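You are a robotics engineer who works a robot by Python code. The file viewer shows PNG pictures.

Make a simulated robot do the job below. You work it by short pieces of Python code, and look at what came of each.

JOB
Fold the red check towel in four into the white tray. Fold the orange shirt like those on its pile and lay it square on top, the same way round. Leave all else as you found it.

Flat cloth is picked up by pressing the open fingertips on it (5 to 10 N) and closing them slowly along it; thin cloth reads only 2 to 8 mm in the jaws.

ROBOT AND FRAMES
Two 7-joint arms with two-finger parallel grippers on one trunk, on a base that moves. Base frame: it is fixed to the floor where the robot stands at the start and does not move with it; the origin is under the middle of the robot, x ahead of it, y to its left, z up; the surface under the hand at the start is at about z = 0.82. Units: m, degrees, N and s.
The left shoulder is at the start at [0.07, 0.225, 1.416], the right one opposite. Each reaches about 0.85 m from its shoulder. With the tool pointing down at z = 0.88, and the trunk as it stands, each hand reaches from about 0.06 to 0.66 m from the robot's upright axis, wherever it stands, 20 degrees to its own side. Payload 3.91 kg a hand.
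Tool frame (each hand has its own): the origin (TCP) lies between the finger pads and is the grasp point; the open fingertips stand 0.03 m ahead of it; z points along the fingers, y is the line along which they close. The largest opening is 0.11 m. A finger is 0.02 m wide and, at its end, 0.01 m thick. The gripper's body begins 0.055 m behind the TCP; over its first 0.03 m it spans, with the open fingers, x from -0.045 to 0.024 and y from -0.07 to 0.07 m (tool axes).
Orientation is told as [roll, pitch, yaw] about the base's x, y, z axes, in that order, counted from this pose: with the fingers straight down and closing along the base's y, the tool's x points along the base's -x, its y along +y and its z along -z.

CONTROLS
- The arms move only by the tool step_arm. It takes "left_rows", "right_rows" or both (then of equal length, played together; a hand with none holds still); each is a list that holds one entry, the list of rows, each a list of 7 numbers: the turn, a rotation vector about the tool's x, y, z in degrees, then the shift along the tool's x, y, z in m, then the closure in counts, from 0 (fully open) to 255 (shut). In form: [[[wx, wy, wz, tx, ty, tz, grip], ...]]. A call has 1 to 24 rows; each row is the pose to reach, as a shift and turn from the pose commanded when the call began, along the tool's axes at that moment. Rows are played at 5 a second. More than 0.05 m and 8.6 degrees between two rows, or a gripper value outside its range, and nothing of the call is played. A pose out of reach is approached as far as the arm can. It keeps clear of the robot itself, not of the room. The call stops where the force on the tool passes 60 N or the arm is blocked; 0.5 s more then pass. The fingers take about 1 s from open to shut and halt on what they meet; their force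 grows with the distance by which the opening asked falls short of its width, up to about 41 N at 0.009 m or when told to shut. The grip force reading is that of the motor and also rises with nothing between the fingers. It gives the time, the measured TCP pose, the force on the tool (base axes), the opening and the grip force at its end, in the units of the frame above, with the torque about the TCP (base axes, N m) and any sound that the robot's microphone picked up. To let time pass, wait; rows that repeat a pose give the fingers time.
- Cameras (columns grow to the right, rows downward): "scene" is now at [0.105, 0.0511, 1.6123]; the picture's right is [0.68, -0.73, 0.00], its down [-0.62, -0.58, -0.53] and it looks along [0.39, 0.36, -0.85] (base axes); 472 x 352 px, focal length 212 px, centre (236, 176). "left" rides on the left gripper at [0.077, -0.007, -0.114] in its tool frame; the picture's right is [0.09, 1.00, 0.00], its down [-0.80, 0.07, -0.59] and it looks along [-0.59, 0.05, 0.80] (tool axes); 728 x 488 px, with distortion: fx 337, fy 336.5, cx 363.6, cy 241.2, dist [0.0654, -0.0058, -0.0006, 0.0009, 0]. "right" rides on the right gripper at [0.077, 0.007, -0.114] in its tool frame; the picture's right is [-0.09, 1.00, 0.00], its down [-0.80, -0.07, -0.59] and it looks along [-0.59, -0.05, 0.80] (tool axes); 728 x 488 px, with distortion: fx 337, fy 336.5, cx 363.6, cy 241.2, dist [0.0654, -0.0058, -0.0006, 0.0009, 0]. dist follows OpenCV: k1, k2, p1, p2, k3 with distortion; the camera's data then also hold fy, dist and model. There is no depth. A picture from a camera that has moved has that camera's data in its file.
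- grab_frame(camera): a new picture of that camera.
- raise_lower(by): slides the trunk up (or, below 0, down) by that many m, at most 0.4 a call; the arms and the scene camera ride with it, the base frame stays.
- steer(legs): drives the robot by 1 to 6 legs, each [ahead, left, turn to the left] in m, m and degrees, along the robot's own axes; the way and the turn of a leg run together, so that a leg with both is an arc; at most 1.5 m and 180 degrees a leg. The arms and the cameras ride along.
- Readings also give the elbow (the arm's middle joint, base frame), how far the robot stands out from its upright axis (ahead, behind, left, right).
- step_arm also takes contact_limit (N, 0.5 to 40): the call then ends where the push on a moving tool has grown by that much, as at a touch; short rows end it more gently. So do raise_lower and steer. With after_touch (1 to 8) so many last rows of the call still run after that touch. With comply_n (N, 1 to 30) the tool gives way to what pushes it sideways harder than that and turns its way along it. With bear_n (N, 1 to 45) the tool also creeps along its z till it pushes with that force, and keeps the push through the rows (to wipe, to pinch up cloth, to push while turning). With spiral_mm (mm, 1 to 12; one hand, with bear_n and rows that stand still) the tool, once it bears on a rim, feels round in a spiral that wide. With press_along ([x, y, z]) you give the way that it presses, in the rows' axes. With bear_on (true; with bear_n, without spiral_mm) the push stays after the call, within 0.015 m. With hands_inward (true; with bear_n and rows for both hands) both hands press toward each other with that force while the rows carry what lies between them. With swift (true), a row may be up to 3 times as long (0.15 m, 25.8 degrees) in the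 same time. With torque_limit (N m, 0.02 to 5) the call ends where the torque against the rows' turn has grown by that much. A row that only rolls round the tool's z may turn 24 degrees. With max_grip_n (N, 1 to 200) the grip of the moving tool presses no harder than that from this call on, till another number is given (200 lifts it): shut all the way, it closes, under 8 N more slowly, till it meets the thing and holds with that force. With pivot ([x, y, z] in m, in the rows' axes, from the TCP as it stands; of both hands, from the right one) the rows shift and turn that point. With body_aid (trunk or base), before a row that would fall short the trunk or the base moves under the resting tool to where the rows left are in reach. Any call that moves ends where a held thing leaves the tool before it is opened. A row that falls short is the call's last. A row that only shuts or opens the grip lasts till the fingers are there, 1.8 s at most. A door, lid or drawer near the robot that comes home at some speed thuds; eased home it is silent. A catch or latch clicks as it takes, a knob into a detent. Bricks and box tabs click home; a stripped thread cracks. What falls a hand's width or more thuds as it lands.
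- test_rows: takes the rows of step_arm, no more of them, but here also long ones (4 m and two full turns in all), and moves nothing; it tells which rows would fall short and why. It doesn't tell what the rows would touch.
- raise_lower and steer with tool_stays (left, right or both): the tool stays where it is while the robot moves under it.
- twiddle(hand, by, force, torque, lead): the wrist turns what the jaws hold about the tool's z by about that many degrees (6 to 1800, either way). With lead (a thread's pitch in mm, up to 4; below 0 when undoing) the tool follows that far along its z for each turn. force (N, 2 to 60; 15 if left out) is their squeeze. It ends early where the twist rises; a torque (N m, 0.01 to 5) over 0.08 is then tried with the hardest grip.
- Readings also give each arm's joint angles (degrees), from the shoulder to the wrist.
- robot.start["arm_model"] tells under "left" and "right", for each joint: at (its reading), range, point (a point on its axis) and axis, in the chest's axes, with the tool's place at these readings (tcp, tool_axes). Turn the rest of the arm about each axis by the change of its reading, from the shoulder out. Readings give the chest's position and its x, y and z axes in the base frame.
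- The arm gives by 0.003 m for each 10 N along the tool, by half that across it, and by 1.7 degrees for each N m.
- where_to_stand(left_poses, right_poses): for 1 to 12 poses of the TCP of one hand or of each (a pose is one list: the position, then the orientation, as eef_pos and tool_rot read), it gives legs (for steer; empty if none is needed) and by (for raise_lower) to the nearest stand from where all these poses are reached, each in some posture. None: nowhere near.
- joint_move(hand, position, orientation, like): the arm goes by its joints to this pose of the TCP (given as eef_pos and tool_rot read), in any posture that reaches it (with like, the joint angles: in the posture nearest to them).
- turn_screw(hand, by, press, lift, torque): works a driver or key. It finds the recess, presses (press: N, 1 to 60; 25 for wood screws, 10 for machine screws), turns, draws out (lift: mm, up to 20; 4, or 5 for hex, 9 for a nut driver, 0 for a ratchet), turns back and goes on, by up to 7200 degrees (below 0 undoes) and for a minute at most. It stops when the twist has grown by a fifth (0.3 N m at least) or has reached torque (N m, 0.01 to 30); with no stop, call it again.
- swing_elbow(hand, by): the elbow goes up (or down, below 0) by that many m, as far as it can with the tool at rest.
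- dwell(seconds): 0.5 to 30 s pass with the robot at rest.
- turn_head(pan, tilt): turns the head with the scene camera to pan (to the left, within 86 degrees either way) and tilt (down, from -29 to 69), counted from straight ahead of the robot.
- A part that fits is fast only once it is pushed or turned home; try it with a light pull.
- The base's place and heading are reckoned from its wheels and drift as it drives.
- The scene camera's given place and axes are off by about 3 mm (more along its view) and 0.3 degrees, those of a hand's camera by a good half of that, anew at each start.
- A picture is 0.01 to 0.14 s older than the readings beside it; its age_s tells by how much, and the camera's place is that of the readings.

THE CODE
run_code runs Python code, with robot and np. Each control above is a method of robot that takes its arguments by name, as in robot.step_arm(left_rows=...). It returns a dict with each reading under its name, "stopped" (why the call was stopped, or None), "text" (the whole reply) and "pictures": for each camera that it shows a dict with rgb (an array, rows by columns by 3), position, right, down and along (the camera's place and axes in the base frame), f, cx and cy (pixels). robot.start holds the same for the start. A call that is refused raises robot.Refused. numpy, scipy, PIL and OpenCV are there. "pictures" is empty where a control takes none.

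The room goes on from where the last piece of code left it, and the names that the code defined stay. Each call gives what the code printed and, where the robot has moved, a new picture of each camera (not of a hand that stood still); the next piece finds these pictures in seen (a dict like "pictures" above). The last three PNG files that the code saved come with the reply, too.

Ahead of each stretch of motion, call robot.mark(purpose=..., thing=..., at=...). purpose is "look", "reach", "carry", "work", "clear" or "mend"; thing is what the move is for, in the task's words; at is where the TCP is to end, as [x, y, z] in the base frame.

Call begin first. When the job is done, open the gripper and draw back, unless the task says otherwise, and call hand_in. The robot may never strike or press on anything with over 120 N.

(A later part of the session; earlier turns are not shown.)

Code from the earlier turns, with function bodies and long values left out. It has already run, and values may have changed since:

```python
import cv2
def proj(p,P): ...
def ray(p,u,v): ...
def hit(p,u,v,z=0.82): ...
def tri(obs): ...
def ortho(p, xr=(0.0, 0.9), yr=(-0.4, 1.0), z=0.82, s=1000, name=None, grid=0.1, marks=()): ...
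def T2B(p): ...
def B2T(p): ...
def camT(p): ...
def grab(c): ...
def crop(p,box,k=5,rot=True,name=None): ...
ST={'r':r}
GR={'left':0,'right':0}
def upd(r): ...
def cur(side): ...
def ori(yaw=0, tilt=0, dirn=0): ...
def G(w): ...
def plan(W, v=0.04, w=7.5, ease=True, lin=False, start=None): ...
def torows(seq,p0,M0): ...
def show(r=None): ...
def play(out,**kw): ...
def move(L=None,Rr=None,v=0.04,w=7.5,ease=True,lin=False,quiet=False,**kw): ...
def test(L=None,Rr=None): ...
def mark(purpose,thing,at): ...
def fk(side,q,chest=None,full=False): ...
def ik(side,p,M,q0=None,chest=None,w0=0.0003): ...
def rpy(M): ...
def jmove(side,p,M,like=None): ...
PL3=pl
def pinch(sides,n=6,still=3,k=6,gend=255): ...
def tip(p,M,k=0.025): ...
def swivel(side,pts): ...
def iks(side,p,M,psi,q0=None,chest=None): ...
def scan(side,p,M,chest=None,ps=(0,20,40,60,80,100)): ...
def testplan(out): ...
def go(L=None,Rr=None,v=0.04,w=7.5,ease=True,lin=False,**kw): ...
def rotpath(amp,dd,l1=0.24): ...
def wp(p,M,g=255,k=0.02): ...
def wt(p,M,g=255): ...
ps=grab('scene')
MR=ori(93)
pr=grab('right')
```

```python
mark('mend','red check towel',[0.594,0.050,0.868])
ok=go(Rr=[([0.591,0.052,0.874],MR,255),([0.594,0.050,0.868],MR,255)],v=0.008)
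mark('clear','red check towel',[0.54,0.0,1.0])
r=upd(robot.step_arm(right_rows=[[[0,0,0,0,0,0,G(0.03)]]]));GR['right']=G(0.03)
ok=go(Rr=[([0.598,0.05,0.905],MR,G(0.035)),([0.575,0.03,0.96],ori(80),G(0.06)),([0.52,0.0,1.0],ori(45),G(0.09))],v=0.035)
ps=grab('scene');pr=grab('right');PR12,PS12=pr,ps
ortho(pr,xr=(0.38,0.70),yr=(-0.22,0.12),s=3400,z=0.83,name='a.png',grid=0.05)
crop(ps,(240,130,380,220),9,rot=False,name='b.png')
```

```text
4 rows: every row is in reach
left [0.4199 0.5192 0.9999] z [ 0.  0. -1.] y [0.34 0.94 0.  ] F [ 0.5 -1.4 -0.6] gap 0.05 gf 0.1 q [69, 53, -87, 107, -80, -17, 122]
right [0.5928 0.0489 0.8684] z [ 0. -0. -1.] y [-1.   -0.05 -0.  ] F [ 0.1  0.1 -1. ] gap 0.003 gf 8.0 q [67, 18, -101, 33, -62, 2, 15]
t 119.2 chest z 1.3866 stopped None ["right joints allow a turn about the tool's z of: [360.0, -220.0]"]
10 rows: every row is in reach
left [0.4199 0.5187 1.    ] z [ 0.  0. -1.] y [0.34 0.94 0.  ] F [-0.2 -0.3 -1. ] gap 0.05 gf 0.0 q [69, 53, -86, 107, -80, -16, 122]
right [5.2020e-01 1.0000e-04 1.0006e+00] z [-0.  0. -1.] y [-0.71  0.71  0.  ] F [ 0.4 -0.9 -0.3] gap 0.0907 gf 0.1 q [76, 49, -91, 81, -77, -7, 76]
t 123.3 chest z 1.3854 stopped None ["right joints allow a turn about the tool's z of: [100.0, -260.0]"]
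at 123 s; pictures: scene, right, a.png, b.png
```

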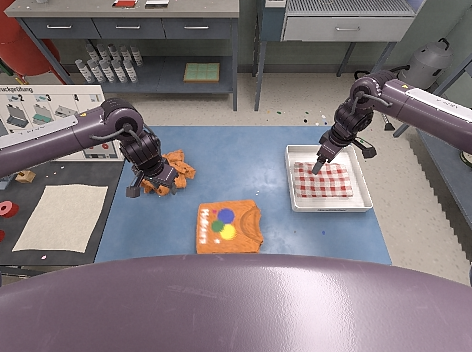

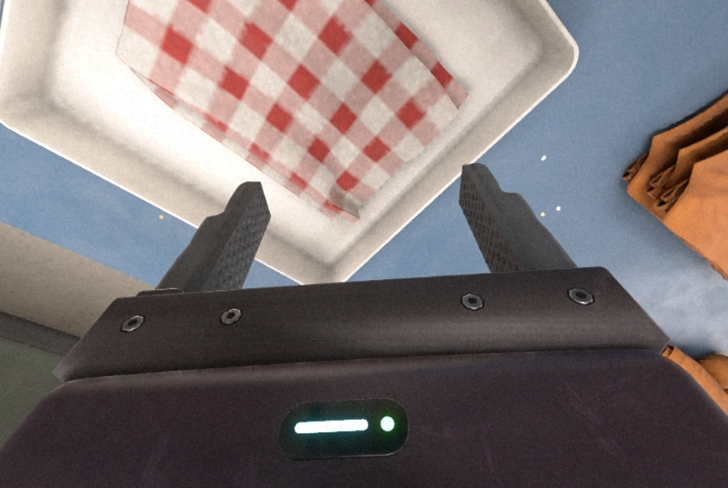

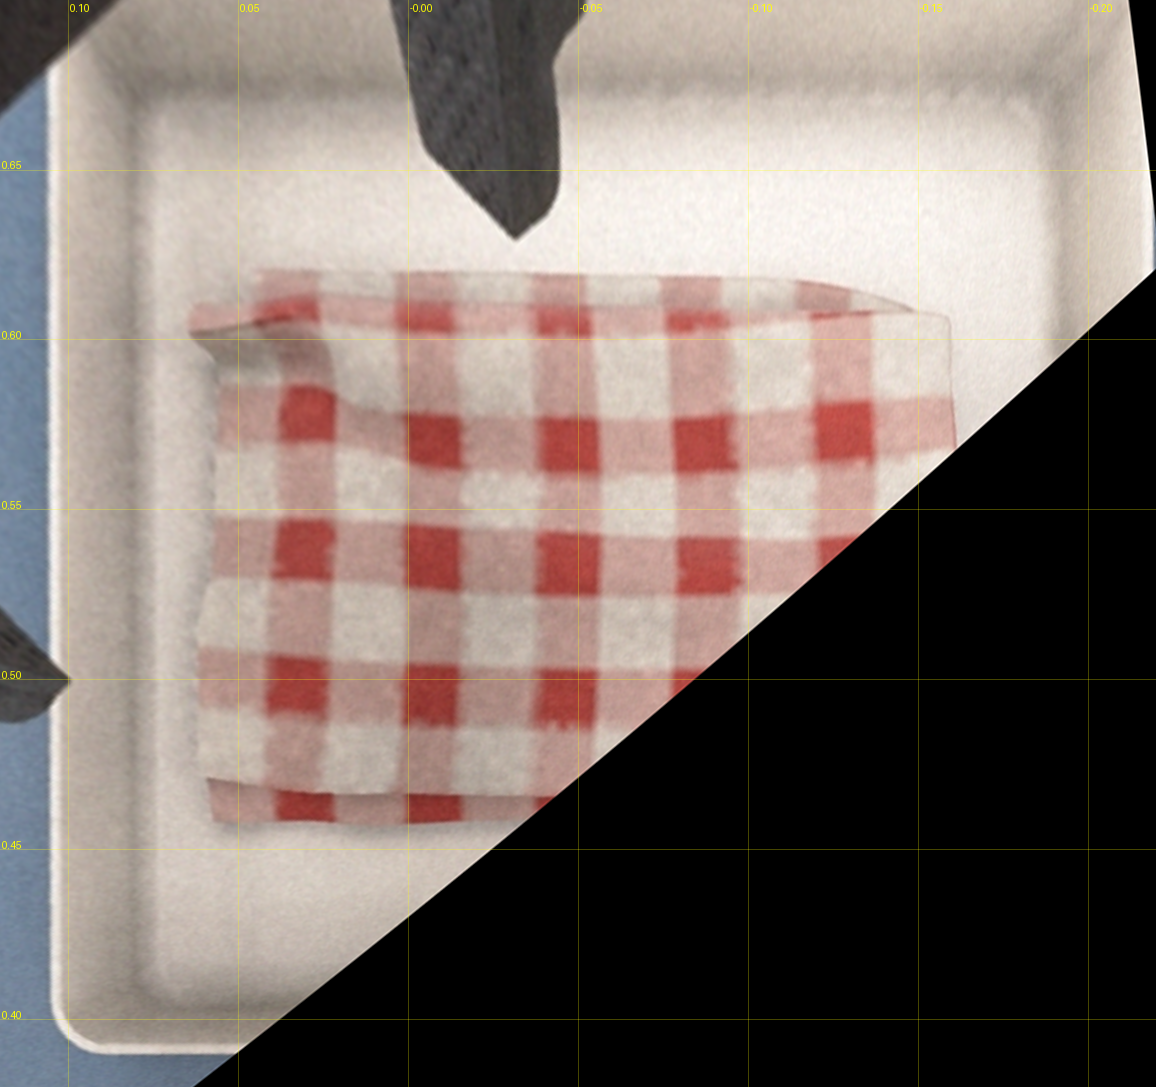

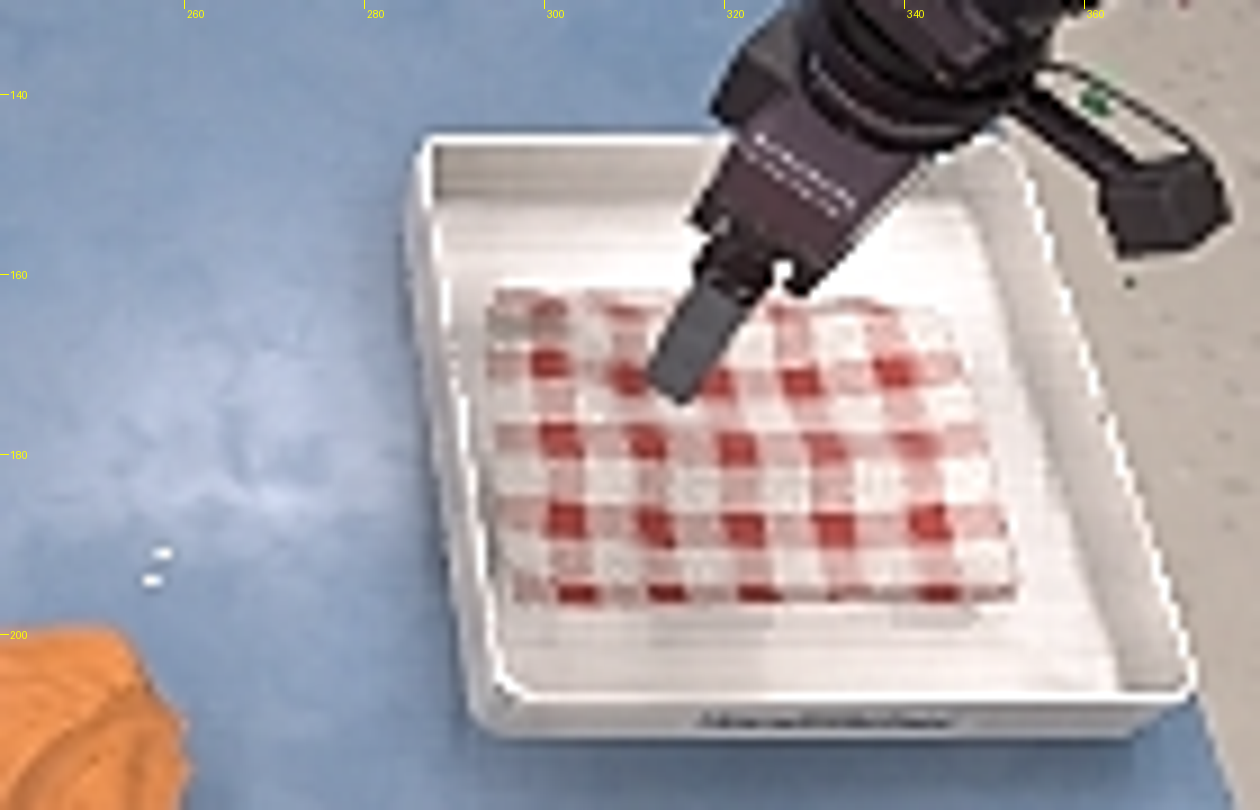

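```python
PL13=grab('left')
mark('reach','orange shirt',[0.55,0.43,1.0])
upd(robot.steer(legs=[[0,0.15,0]]));show();print(ST['r']['robot x, y, heading'],B2T(ST['r']['chest position']))
ok=go(L=[([0.52,0.66,1.0],ori(-20),G(0.09))],Rr=[([0.55,0.44,1.0],ori(50),G(0.09))],v=0.045)
ps=grab('scene');pr=grab('right');pl=grab('left');PR14,PL14,PS14=pr,pl,ps
ortho(pr,xr=(0.42,0.76),yr=(0.42,0.78),s=3000,z=0.835,name='a.png',grid=0.05)
ortho(pl,xr=(0.42,0.76),yr=(0.42,0.78),s=3000,z=0.835,name='b.png',grid=0.05)
ortho(PL13,xr=(0.42,0.76),yr=(0.42,0.78),s=3000,z=0.835,name='c.png',grid=0.05)
```

```text
left [0.4183 0.6736 0.9997] z [ 0.  0. -1.] y [0.34 0.94 0.  ] F [-0.1 -1.1 -2.1] gap 0.05 gf 0.0 q [69, 53, -86, 107, -80, -16, 122]
right [0.5192 0.1552 1.001 ] z [-0.  0. -1.] y [-0.71  0.71  0.  ] F [ 0.9 -1.3 -0.5] gap 0.0907 gf 0.1 q [76, 49, -91, 81, -77, -7, 76]
t 125.3 chest z 1.3854 stopped None []
[-0.0538, 0.4452, 6.8] [0.0046654 0.449241  1.3854   ]
8 rows: every row is in reach
left [0.5199 0.6594 0.9997] z [ 0. -0. -1.] y [0.34 0.94 0.  ] F [-0.3  0.  -0.1] gap 0.0899 gf 0.1 q [82, 38, -100, 83, -74, -5, 114]
right [0.55   0.4392 1.0003] z [-0. -0. -1.] y [-0.76  0.65 -0.  ] F [-0.1 -0.9 -0.4] gap 0.0907 gf 0.1 q [82, 4, -102, 57, -76, 0, 94]
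t 128.0 chest z 1.3863 stopped None ["left joints allow a turn about the tool's z of: [300.0, -60.0]", "right joints allow a turn about the tool's z of: [80.0, -290.0]"]
at 128 s; pictures: scene, right, left, a.png, b.png, c.png
```

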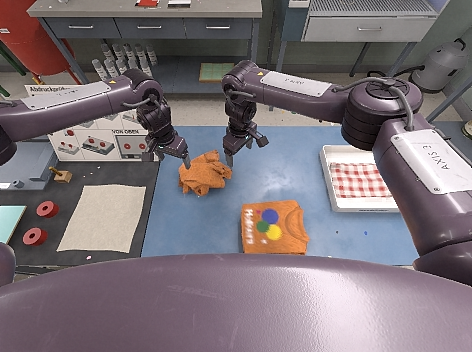

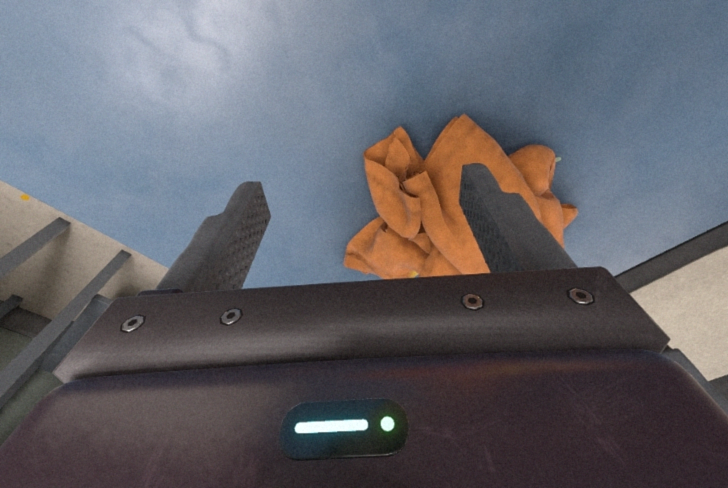

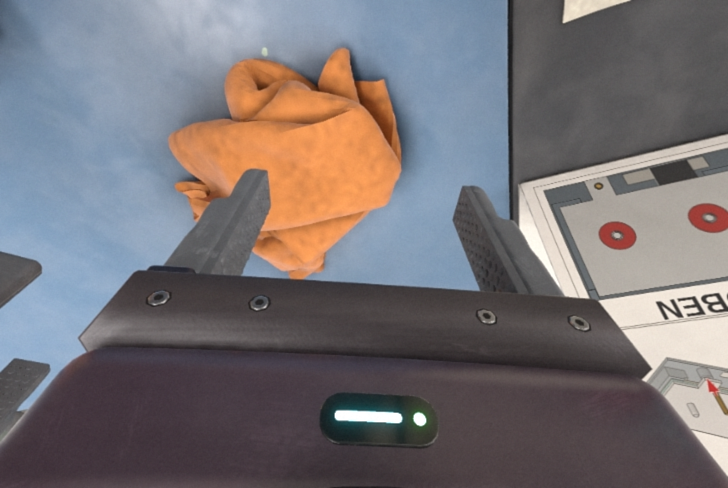

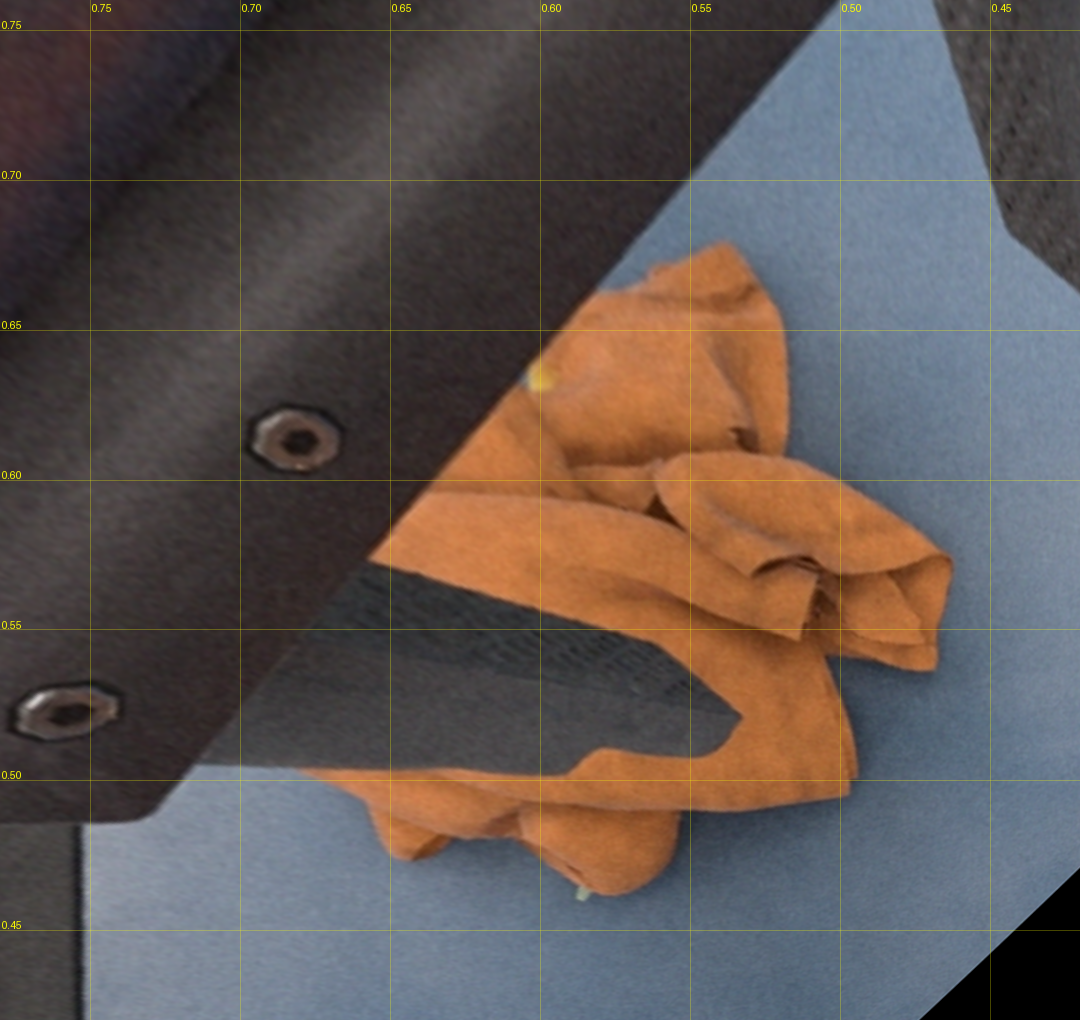

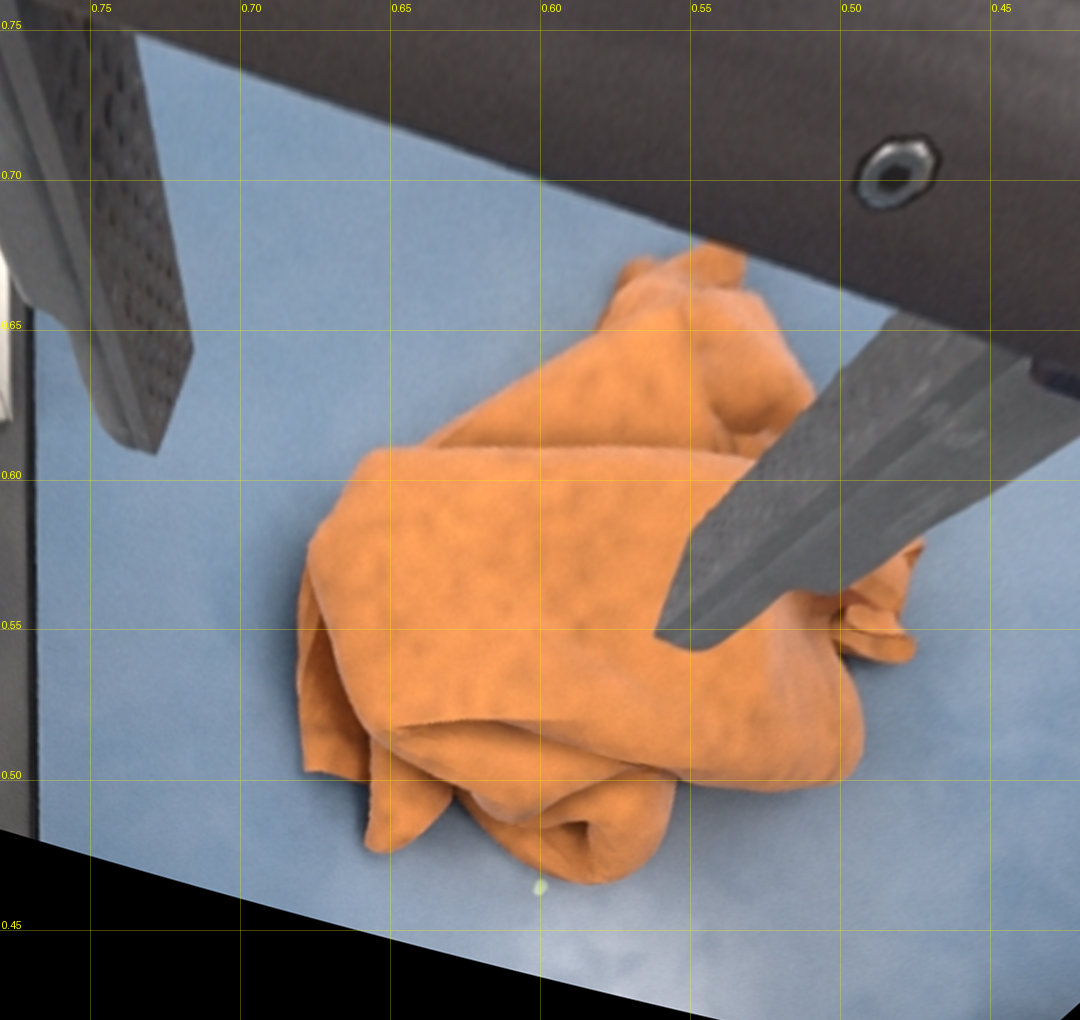

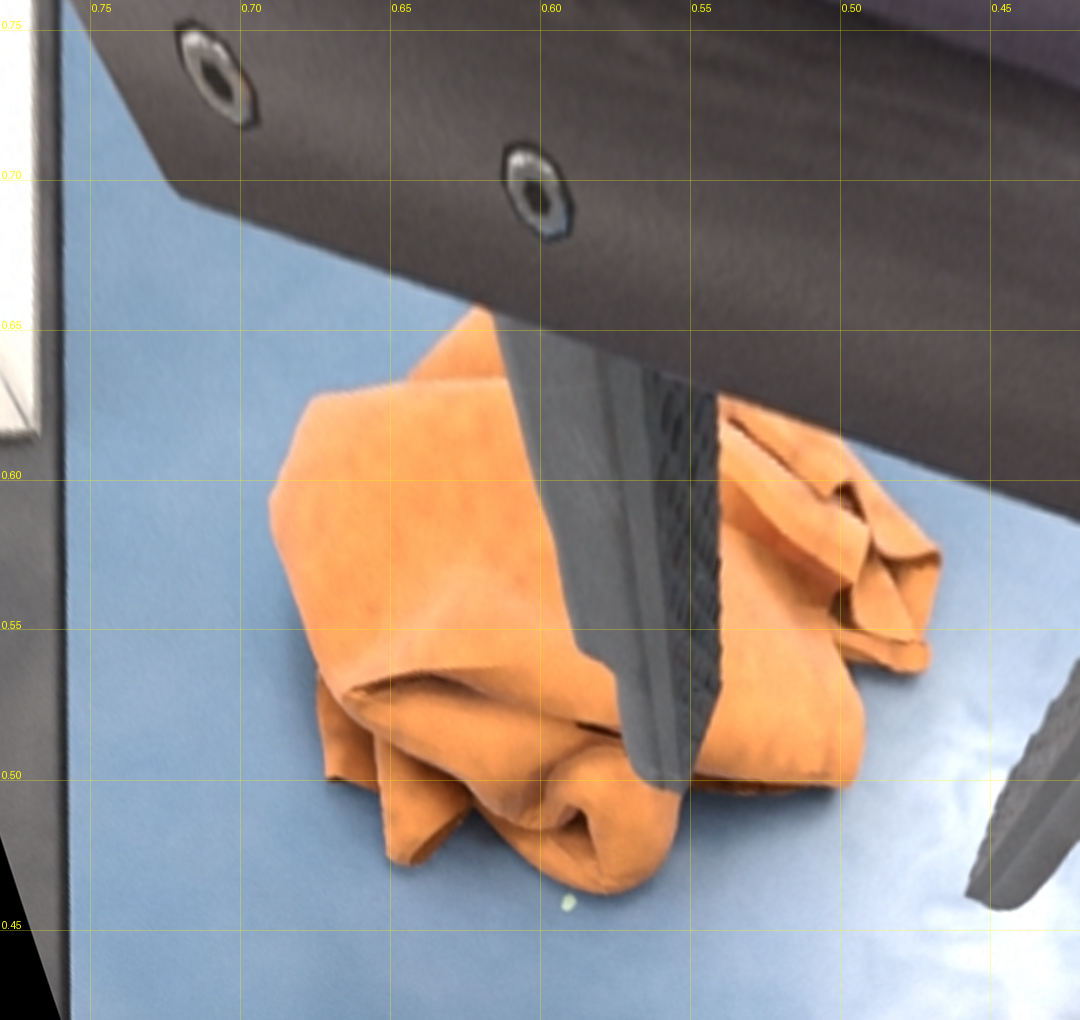

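```python
def enh(p):
    q=dict(p);im=p['rgb']
    lab=cv2.cvtColor(im,cv2.COLOR_RGB2LAB);cl=cv2.createCLAHE(clipLimit=2.5,tileGridSize=(6,4))
    lab[...,0]=cl.apply(cv2.GaussianBlur(lab[...,0],(0,0),0.6));q['rgb']=cv2.cvtColor(lab,cv2.COLOR_LAB2RGB);return q
crop(enh(PR14),(335,105,590,285),5,name='a.png')
crop(enh(PL14),(160,35,410,285),5,name='b.png')
crop(enh(PL3),(415,0,728,100),5,name='c.png')
```

```text
at 128 s; pictures: a.png, b.png, c.png
```

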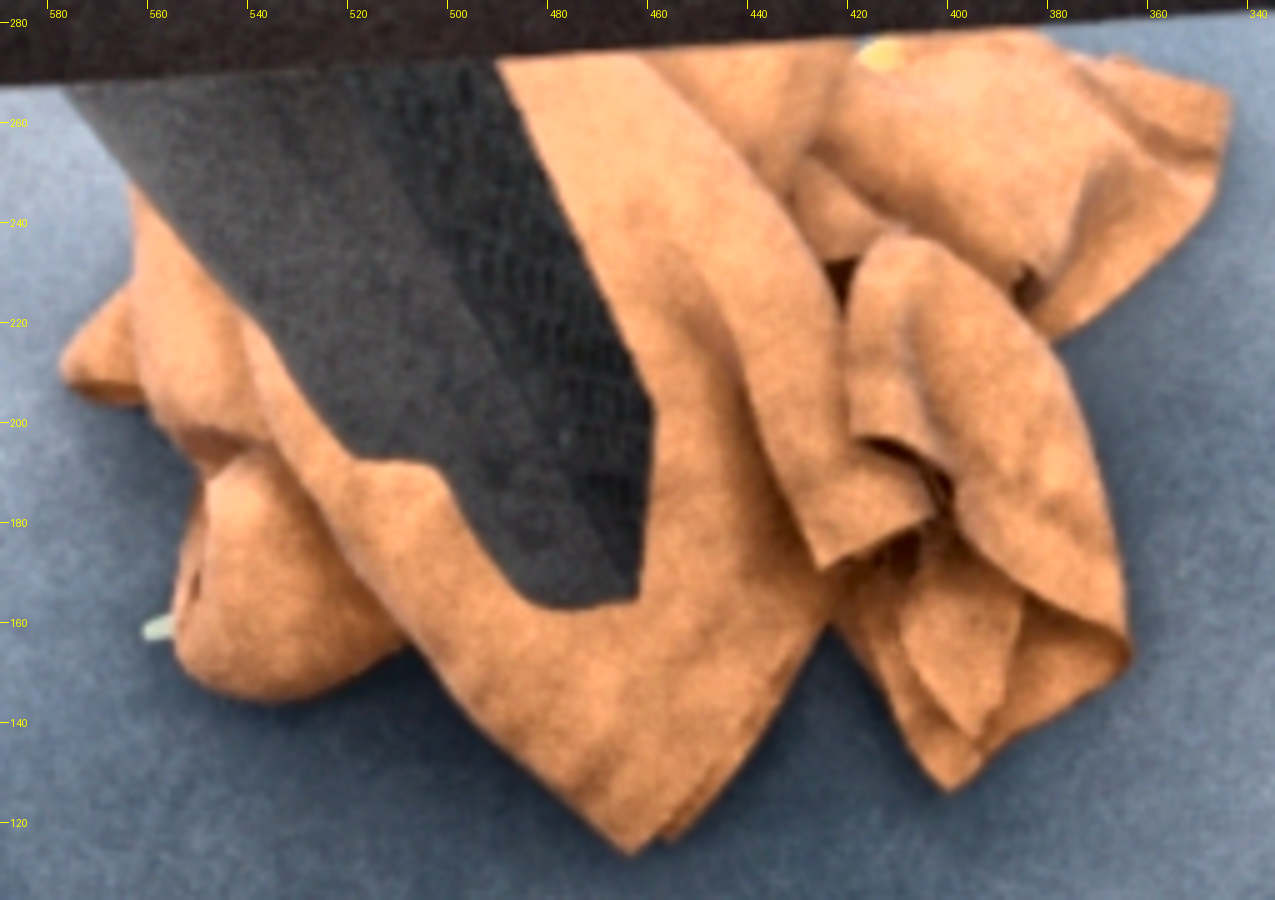

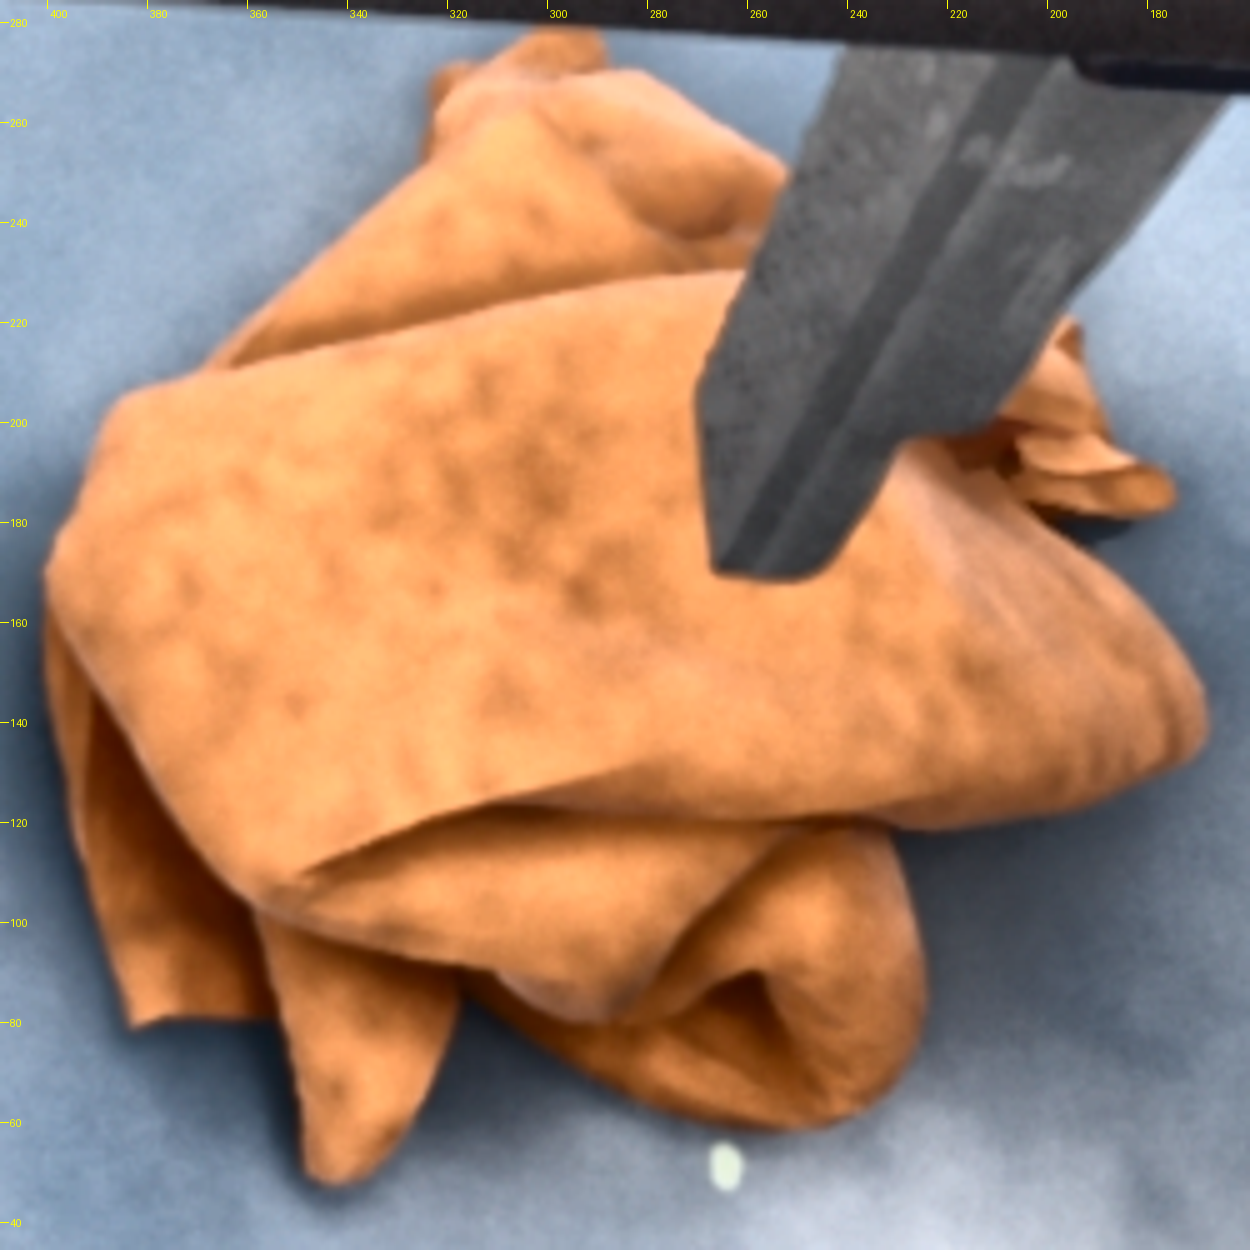

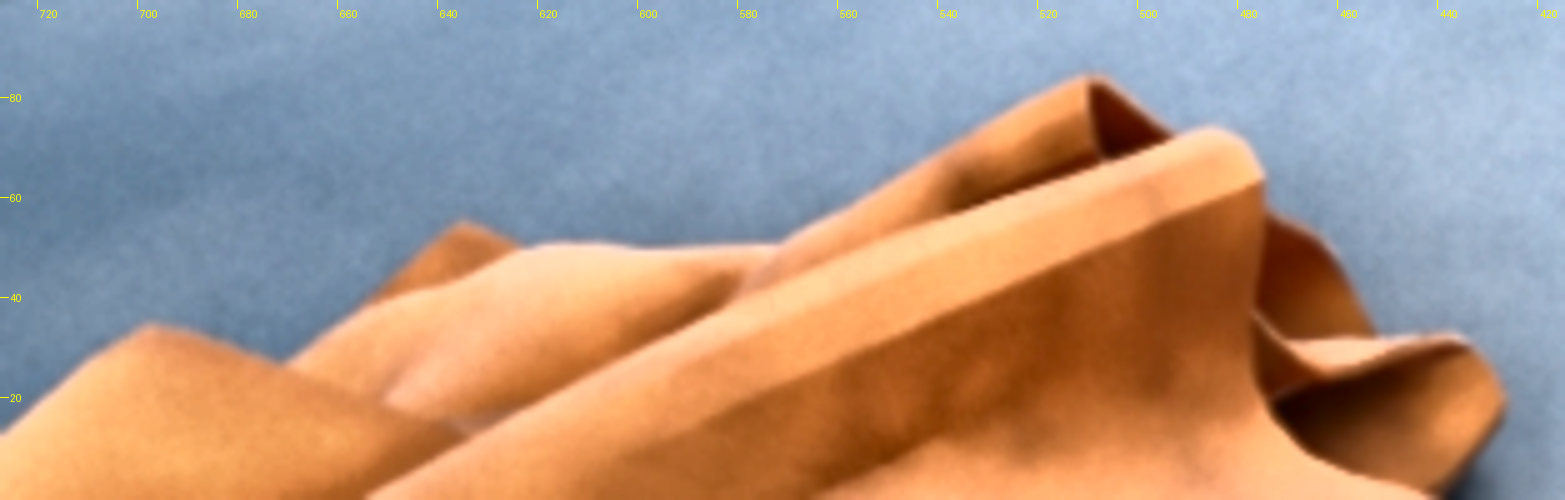

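```python
print(tri([(PR14,463,114),(PL14,171,133)]),hit(PR14,463,114,0.825),hit(PL14,171,133,0.825))
mark('reach','orange shirt',[0.505,0.505,0.853])
ok=go(L=[([0.50,0.70,1.02],ori(-55,20,-60),G(0.08))],Rr=[([0.505,0.49,0.915],ori(45),G(0.045))],v=0.03)
pr=grab('right');pl=grab('left');PR15,PL15=pr,pl
ortho(pr,xr=(0.45,0.62),yr=(0.44,0.62),s=6000,z=0.83,name='a.png',grid=0.02)
crop(enh(pr),(230,60,560,285),4,name='b.png')
crop(enh(pl),(150,0,560,285),3,name='c.png')
```

```text
(array([0.49776014, 0.4991317 , 0.83189879]), [array([-1.7,  2.2]), array([-1.7, -2.2])]) [0.49591596 0.50149492 0.825     ] [0.50097814 0.49499336 0.825     ]
7 rows: every row is in reach
left [0.5005 0.6995 1.021 ] z [ 0.17 -0.29 -0.94] y [ 0.82  0.57 -0.03] F [-0.  -1.9 -1.8] gap 0.081 gf 0.2 q [81, 61, -100, 99, -55, 1, 71]
right [0.5056 0.4898 0.9145] z [ 0.  0. -1.] y [-0.71  0.7  -0.  ] F [-0.4  0.6  0.8] gap 0.0444 gf 0.0 q [72, -4, -106, 50, -68, -5, 102]
t 130.0 chest z 1.3861 stopped None ["left joints allow a turn about the tool's z of: [250.0, -100.0]", "right joints allow a turn about the tool's z of: [130.0, -300.0]"]
at 130 s; pictures: scene, right, left, a.png, b.png, c.png
```

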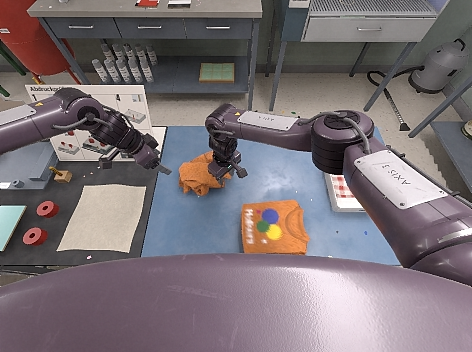

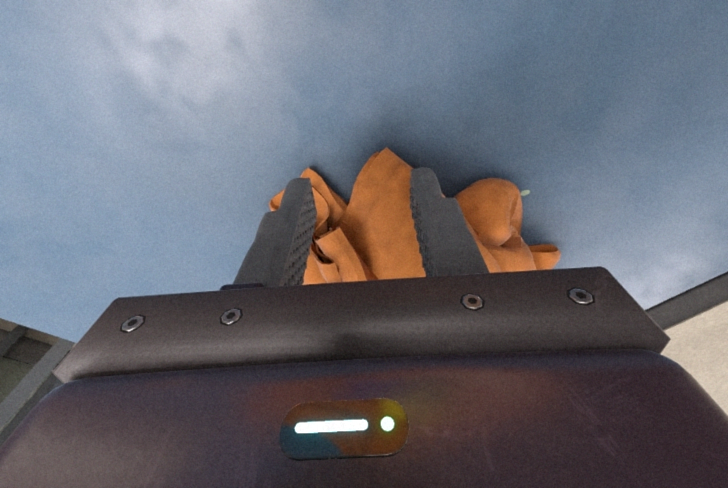

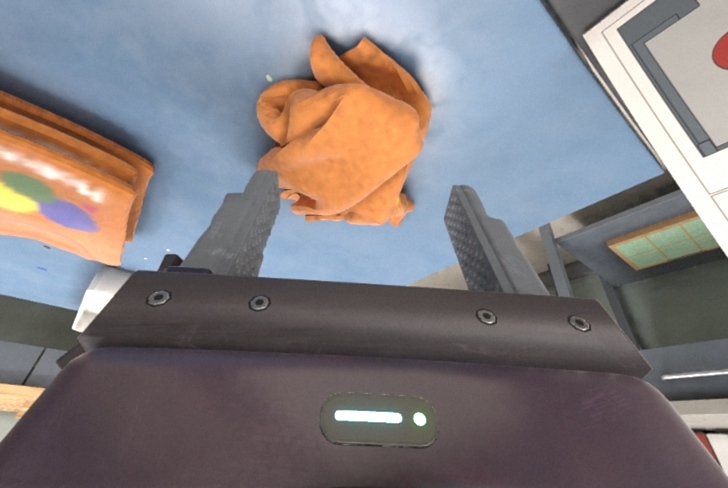

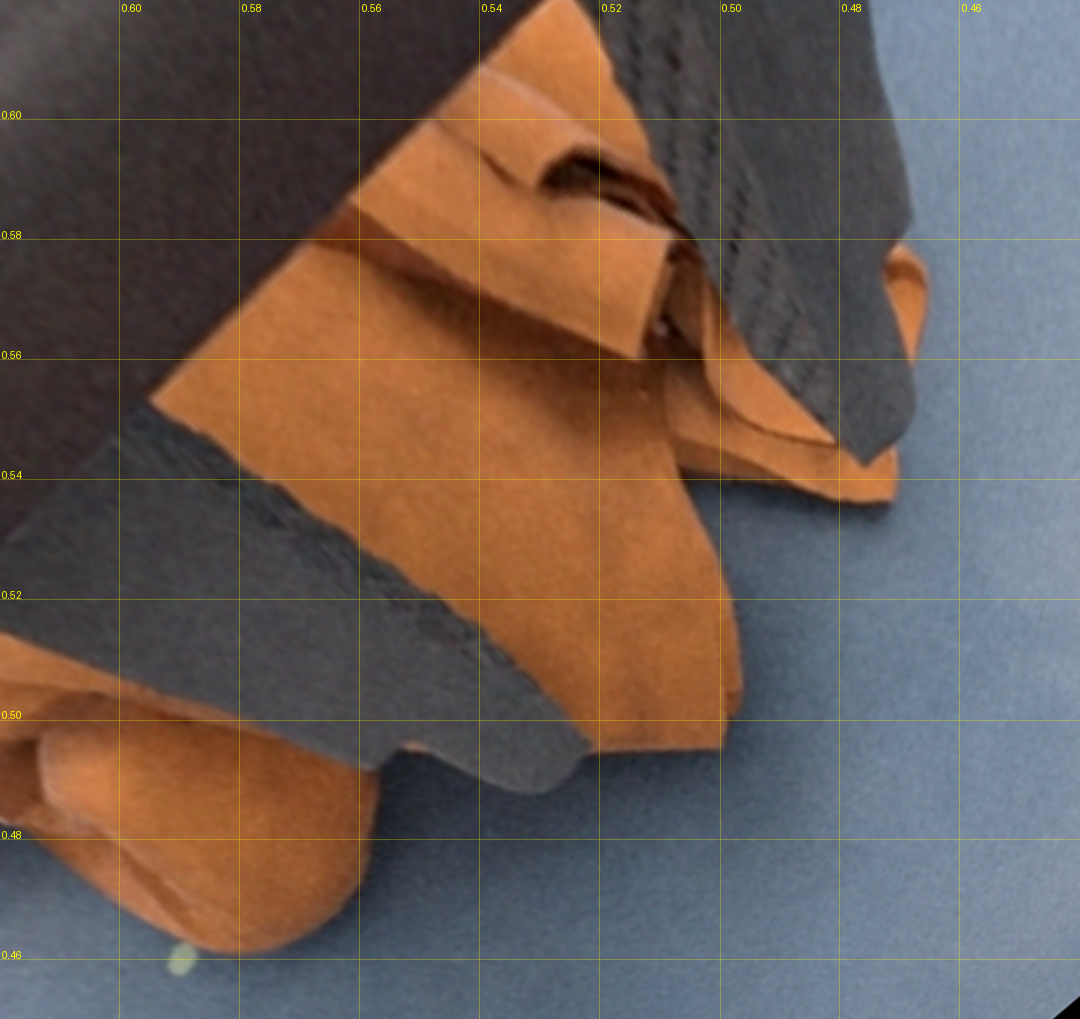

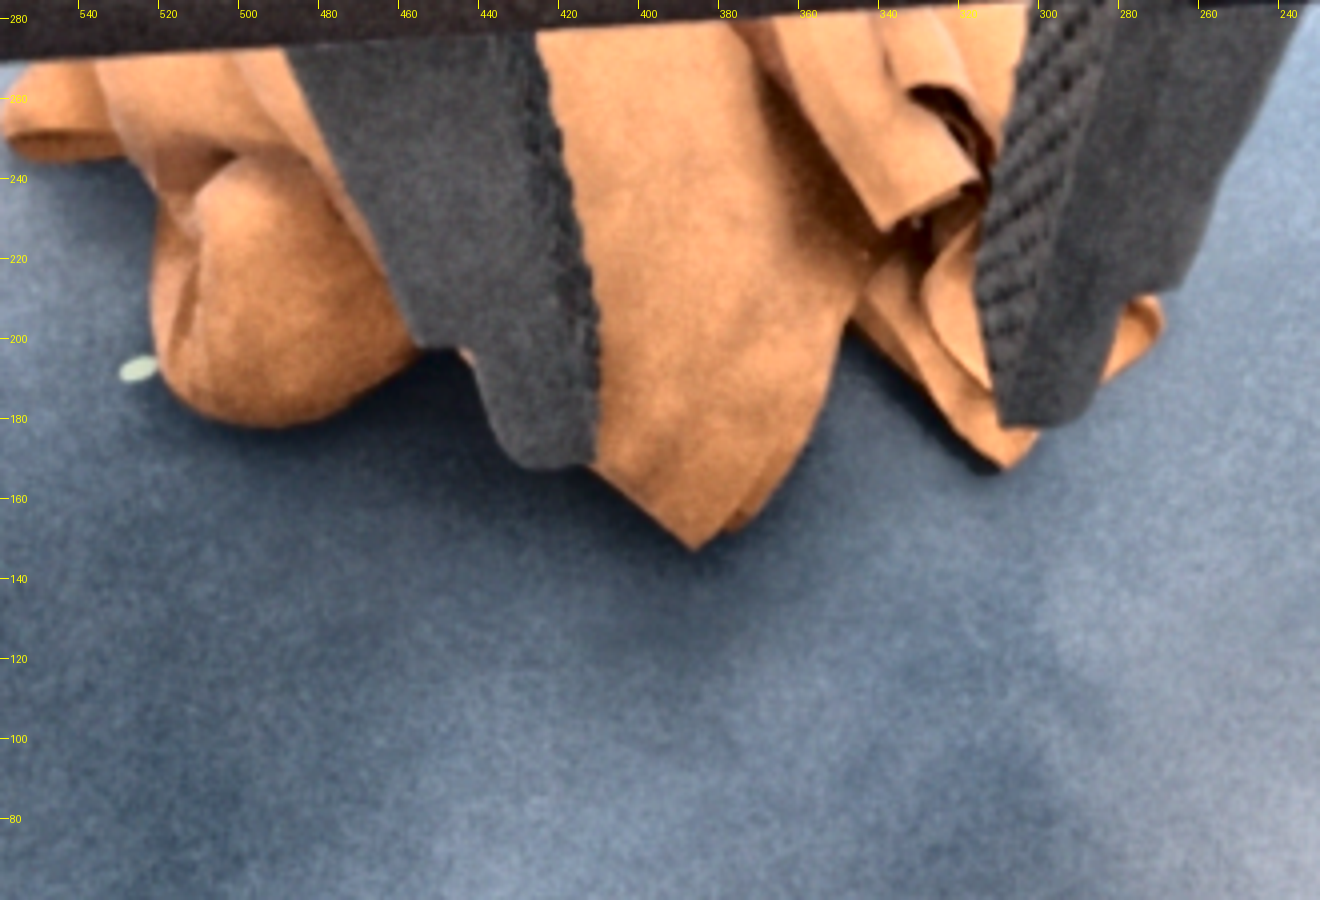

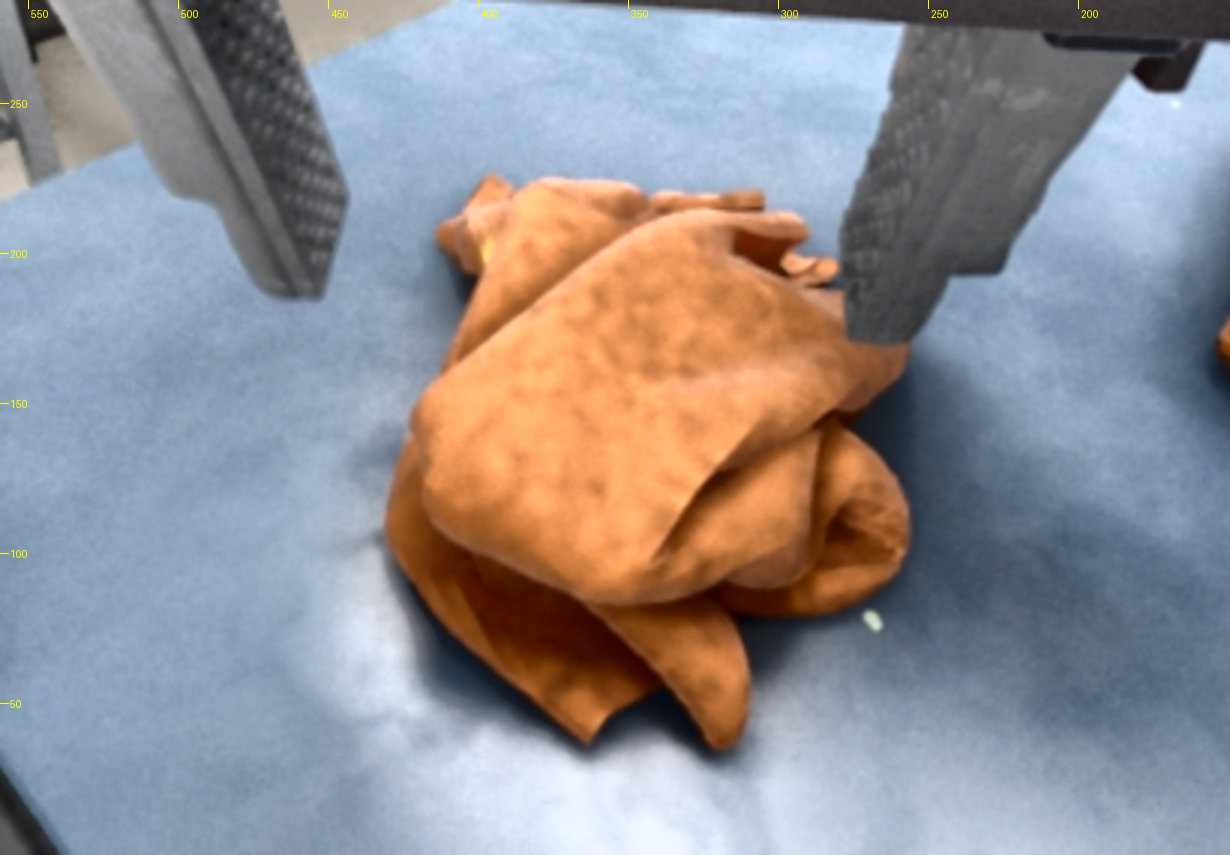

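```python
mark('reach','orange shirt',[0.508,0.512,0.853])
ok=go(Rr=[([0.508,0.512,0.878],ori(45),G(0.042)),([0.508,0.512,0.857],ori(45),G(0.042))],v=0.02)
pinch(['right'],n=6,k=6)
```

```text
5 rows: every row is in reach
left [0.5001 0.6998 1.0206] z [ 0.17 -0.29 -0.94] y [ 0.82  0.57 -0.03] F [ 0.7  0.4 -0.8] gap 0.081 gf 0.0 q [81, 61, -100, 99, -55, 1, 71]
right [0.5073 0.5123 0.8572] z [-0.  0. -1.] y [-0.71  0.71  0.  ] F [-1.3 -0.2  0.1] gap 0.0414 gf 0.0 q [45, -12, -48, 31, -56, -58, 50]
t 133.0 chest z 1.3853 stopped None ["right joints allow a turn about the tool's z of: [60.0, -130.0]"]
left [0.5    0.7    1.0207] z [ 0.17 -0.29 -0.94] y [ 0.82  0.57 -0.03] F [ 0.9 -0.1 -0.9] gap 0.081 gf 0.1 q [81, 61, -100, 99, -55, 1, 71]
right [0.5085 0.5133 0.8541] z [-0.    0.01 -1.  ] y [-0.71  0.71  0.01] F [-1.9 -0.3  6. ] gap 0.0085 gf 5.9 q [46, -12, -48, 29, -54, -57, 49]
t 140.4 chest z 1.3854 stopped None ["right joints allow a turn about the tool's z of: [60.0, -100.0]"]
at 140 s; pictures: scene, right
```

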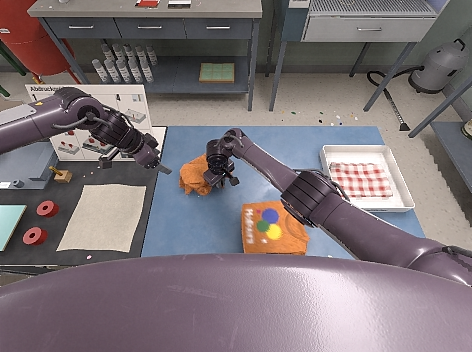

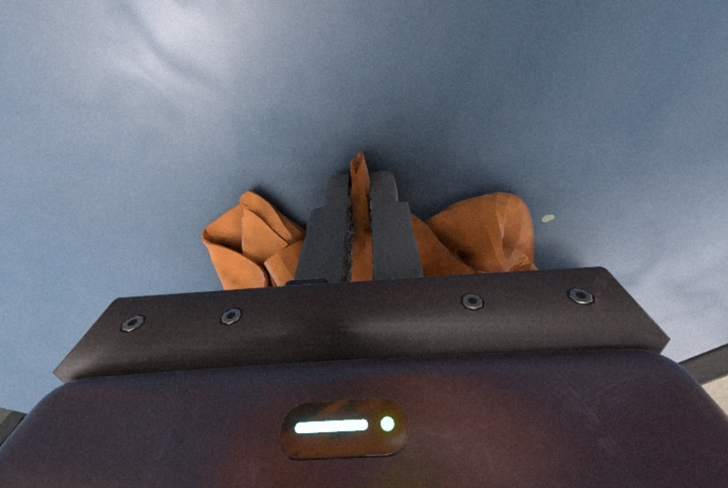

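```python
def rpts(lst): return [wp(p,M) for p,M in lst]
WR=rpts([([0.515,0.51,0.92],ori(45,8,45)),([0.55,0.47,1.12],ori(48,35,48)),([0.58,0.44,1.32],ori(55,60,55))])
WL=[([0.50,0.705,1.03],ori(-57,28,-60),G(0.08)),([0.49,0.715,1.03],ori(-62,42,-63),G(0.08)),([0.48,0.72,1.03],ori(-68,52,-68),G(0.08))]
mark('work','orange shirt',WR[-1][0]+[0,0,0.05])
ok=go(L=WL,Rr=WR,v=0.035)
if ok:
    upd(robot.raise_lower(by=0.05));show()
    pl=grab('left');ps=grab('scene');PL16,PS16=pl,ps
    crop(enh(pl),(150,0,560,290),3,name='a.png')
    crop(ps,(170,30,310,210),7,rot=False,name='b.png')
```

```text
16 rows: every row is in reach
left [0.4797 0.7194 1.0297] z [ 0.29 -0.73 -0.62] y [ 0.93  0.37 -0.  ] F [ 0.9 -0.8 -0.7] gap 0.081 gf 0.1 q [69, 77, -100, 98, -24, 30, 48]
right [0.5691 0.4271 1.3295] z [ 0.5   0.71 -0.5 ] y [-0.82  0.57 -0.  ] F [ 0.4 -1.4 -2.5] gap 0.0056 gf 39.7 q [62, 36, -36, 106, -69, -14, 84]
t 144.8 chest z 1.3862 stopped None ["left joints allow a turn about the tool's z of: [230.0, -130.0]", "right joints allow a turn about the tool's z of: [90.0, -270.0]"]
left [0.4807 0.7198 1.079 ] z [ 0.29 -0.73 -0.62] y [0.93 0.37 0.  ] F [ 0.6  0.  -2.2] gap 0.081 gf 0.1 q [71, 77, -102, 98, -23, 30, 48]
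right [0.5698 0.4273 1.3785] z [ 0.5   0.71 -0.5 ] y [-0.82  0.57  0.  ] F [ 0.1 -0.9 -1.3] gap 0.0056 gf 39.4 q [63, 36, -37, 106, -68, -14, 84]
t 146.1 chest z 1.4356 stopped None []
at 146 s; pictures: scene, right, left, a.png, b.png
```

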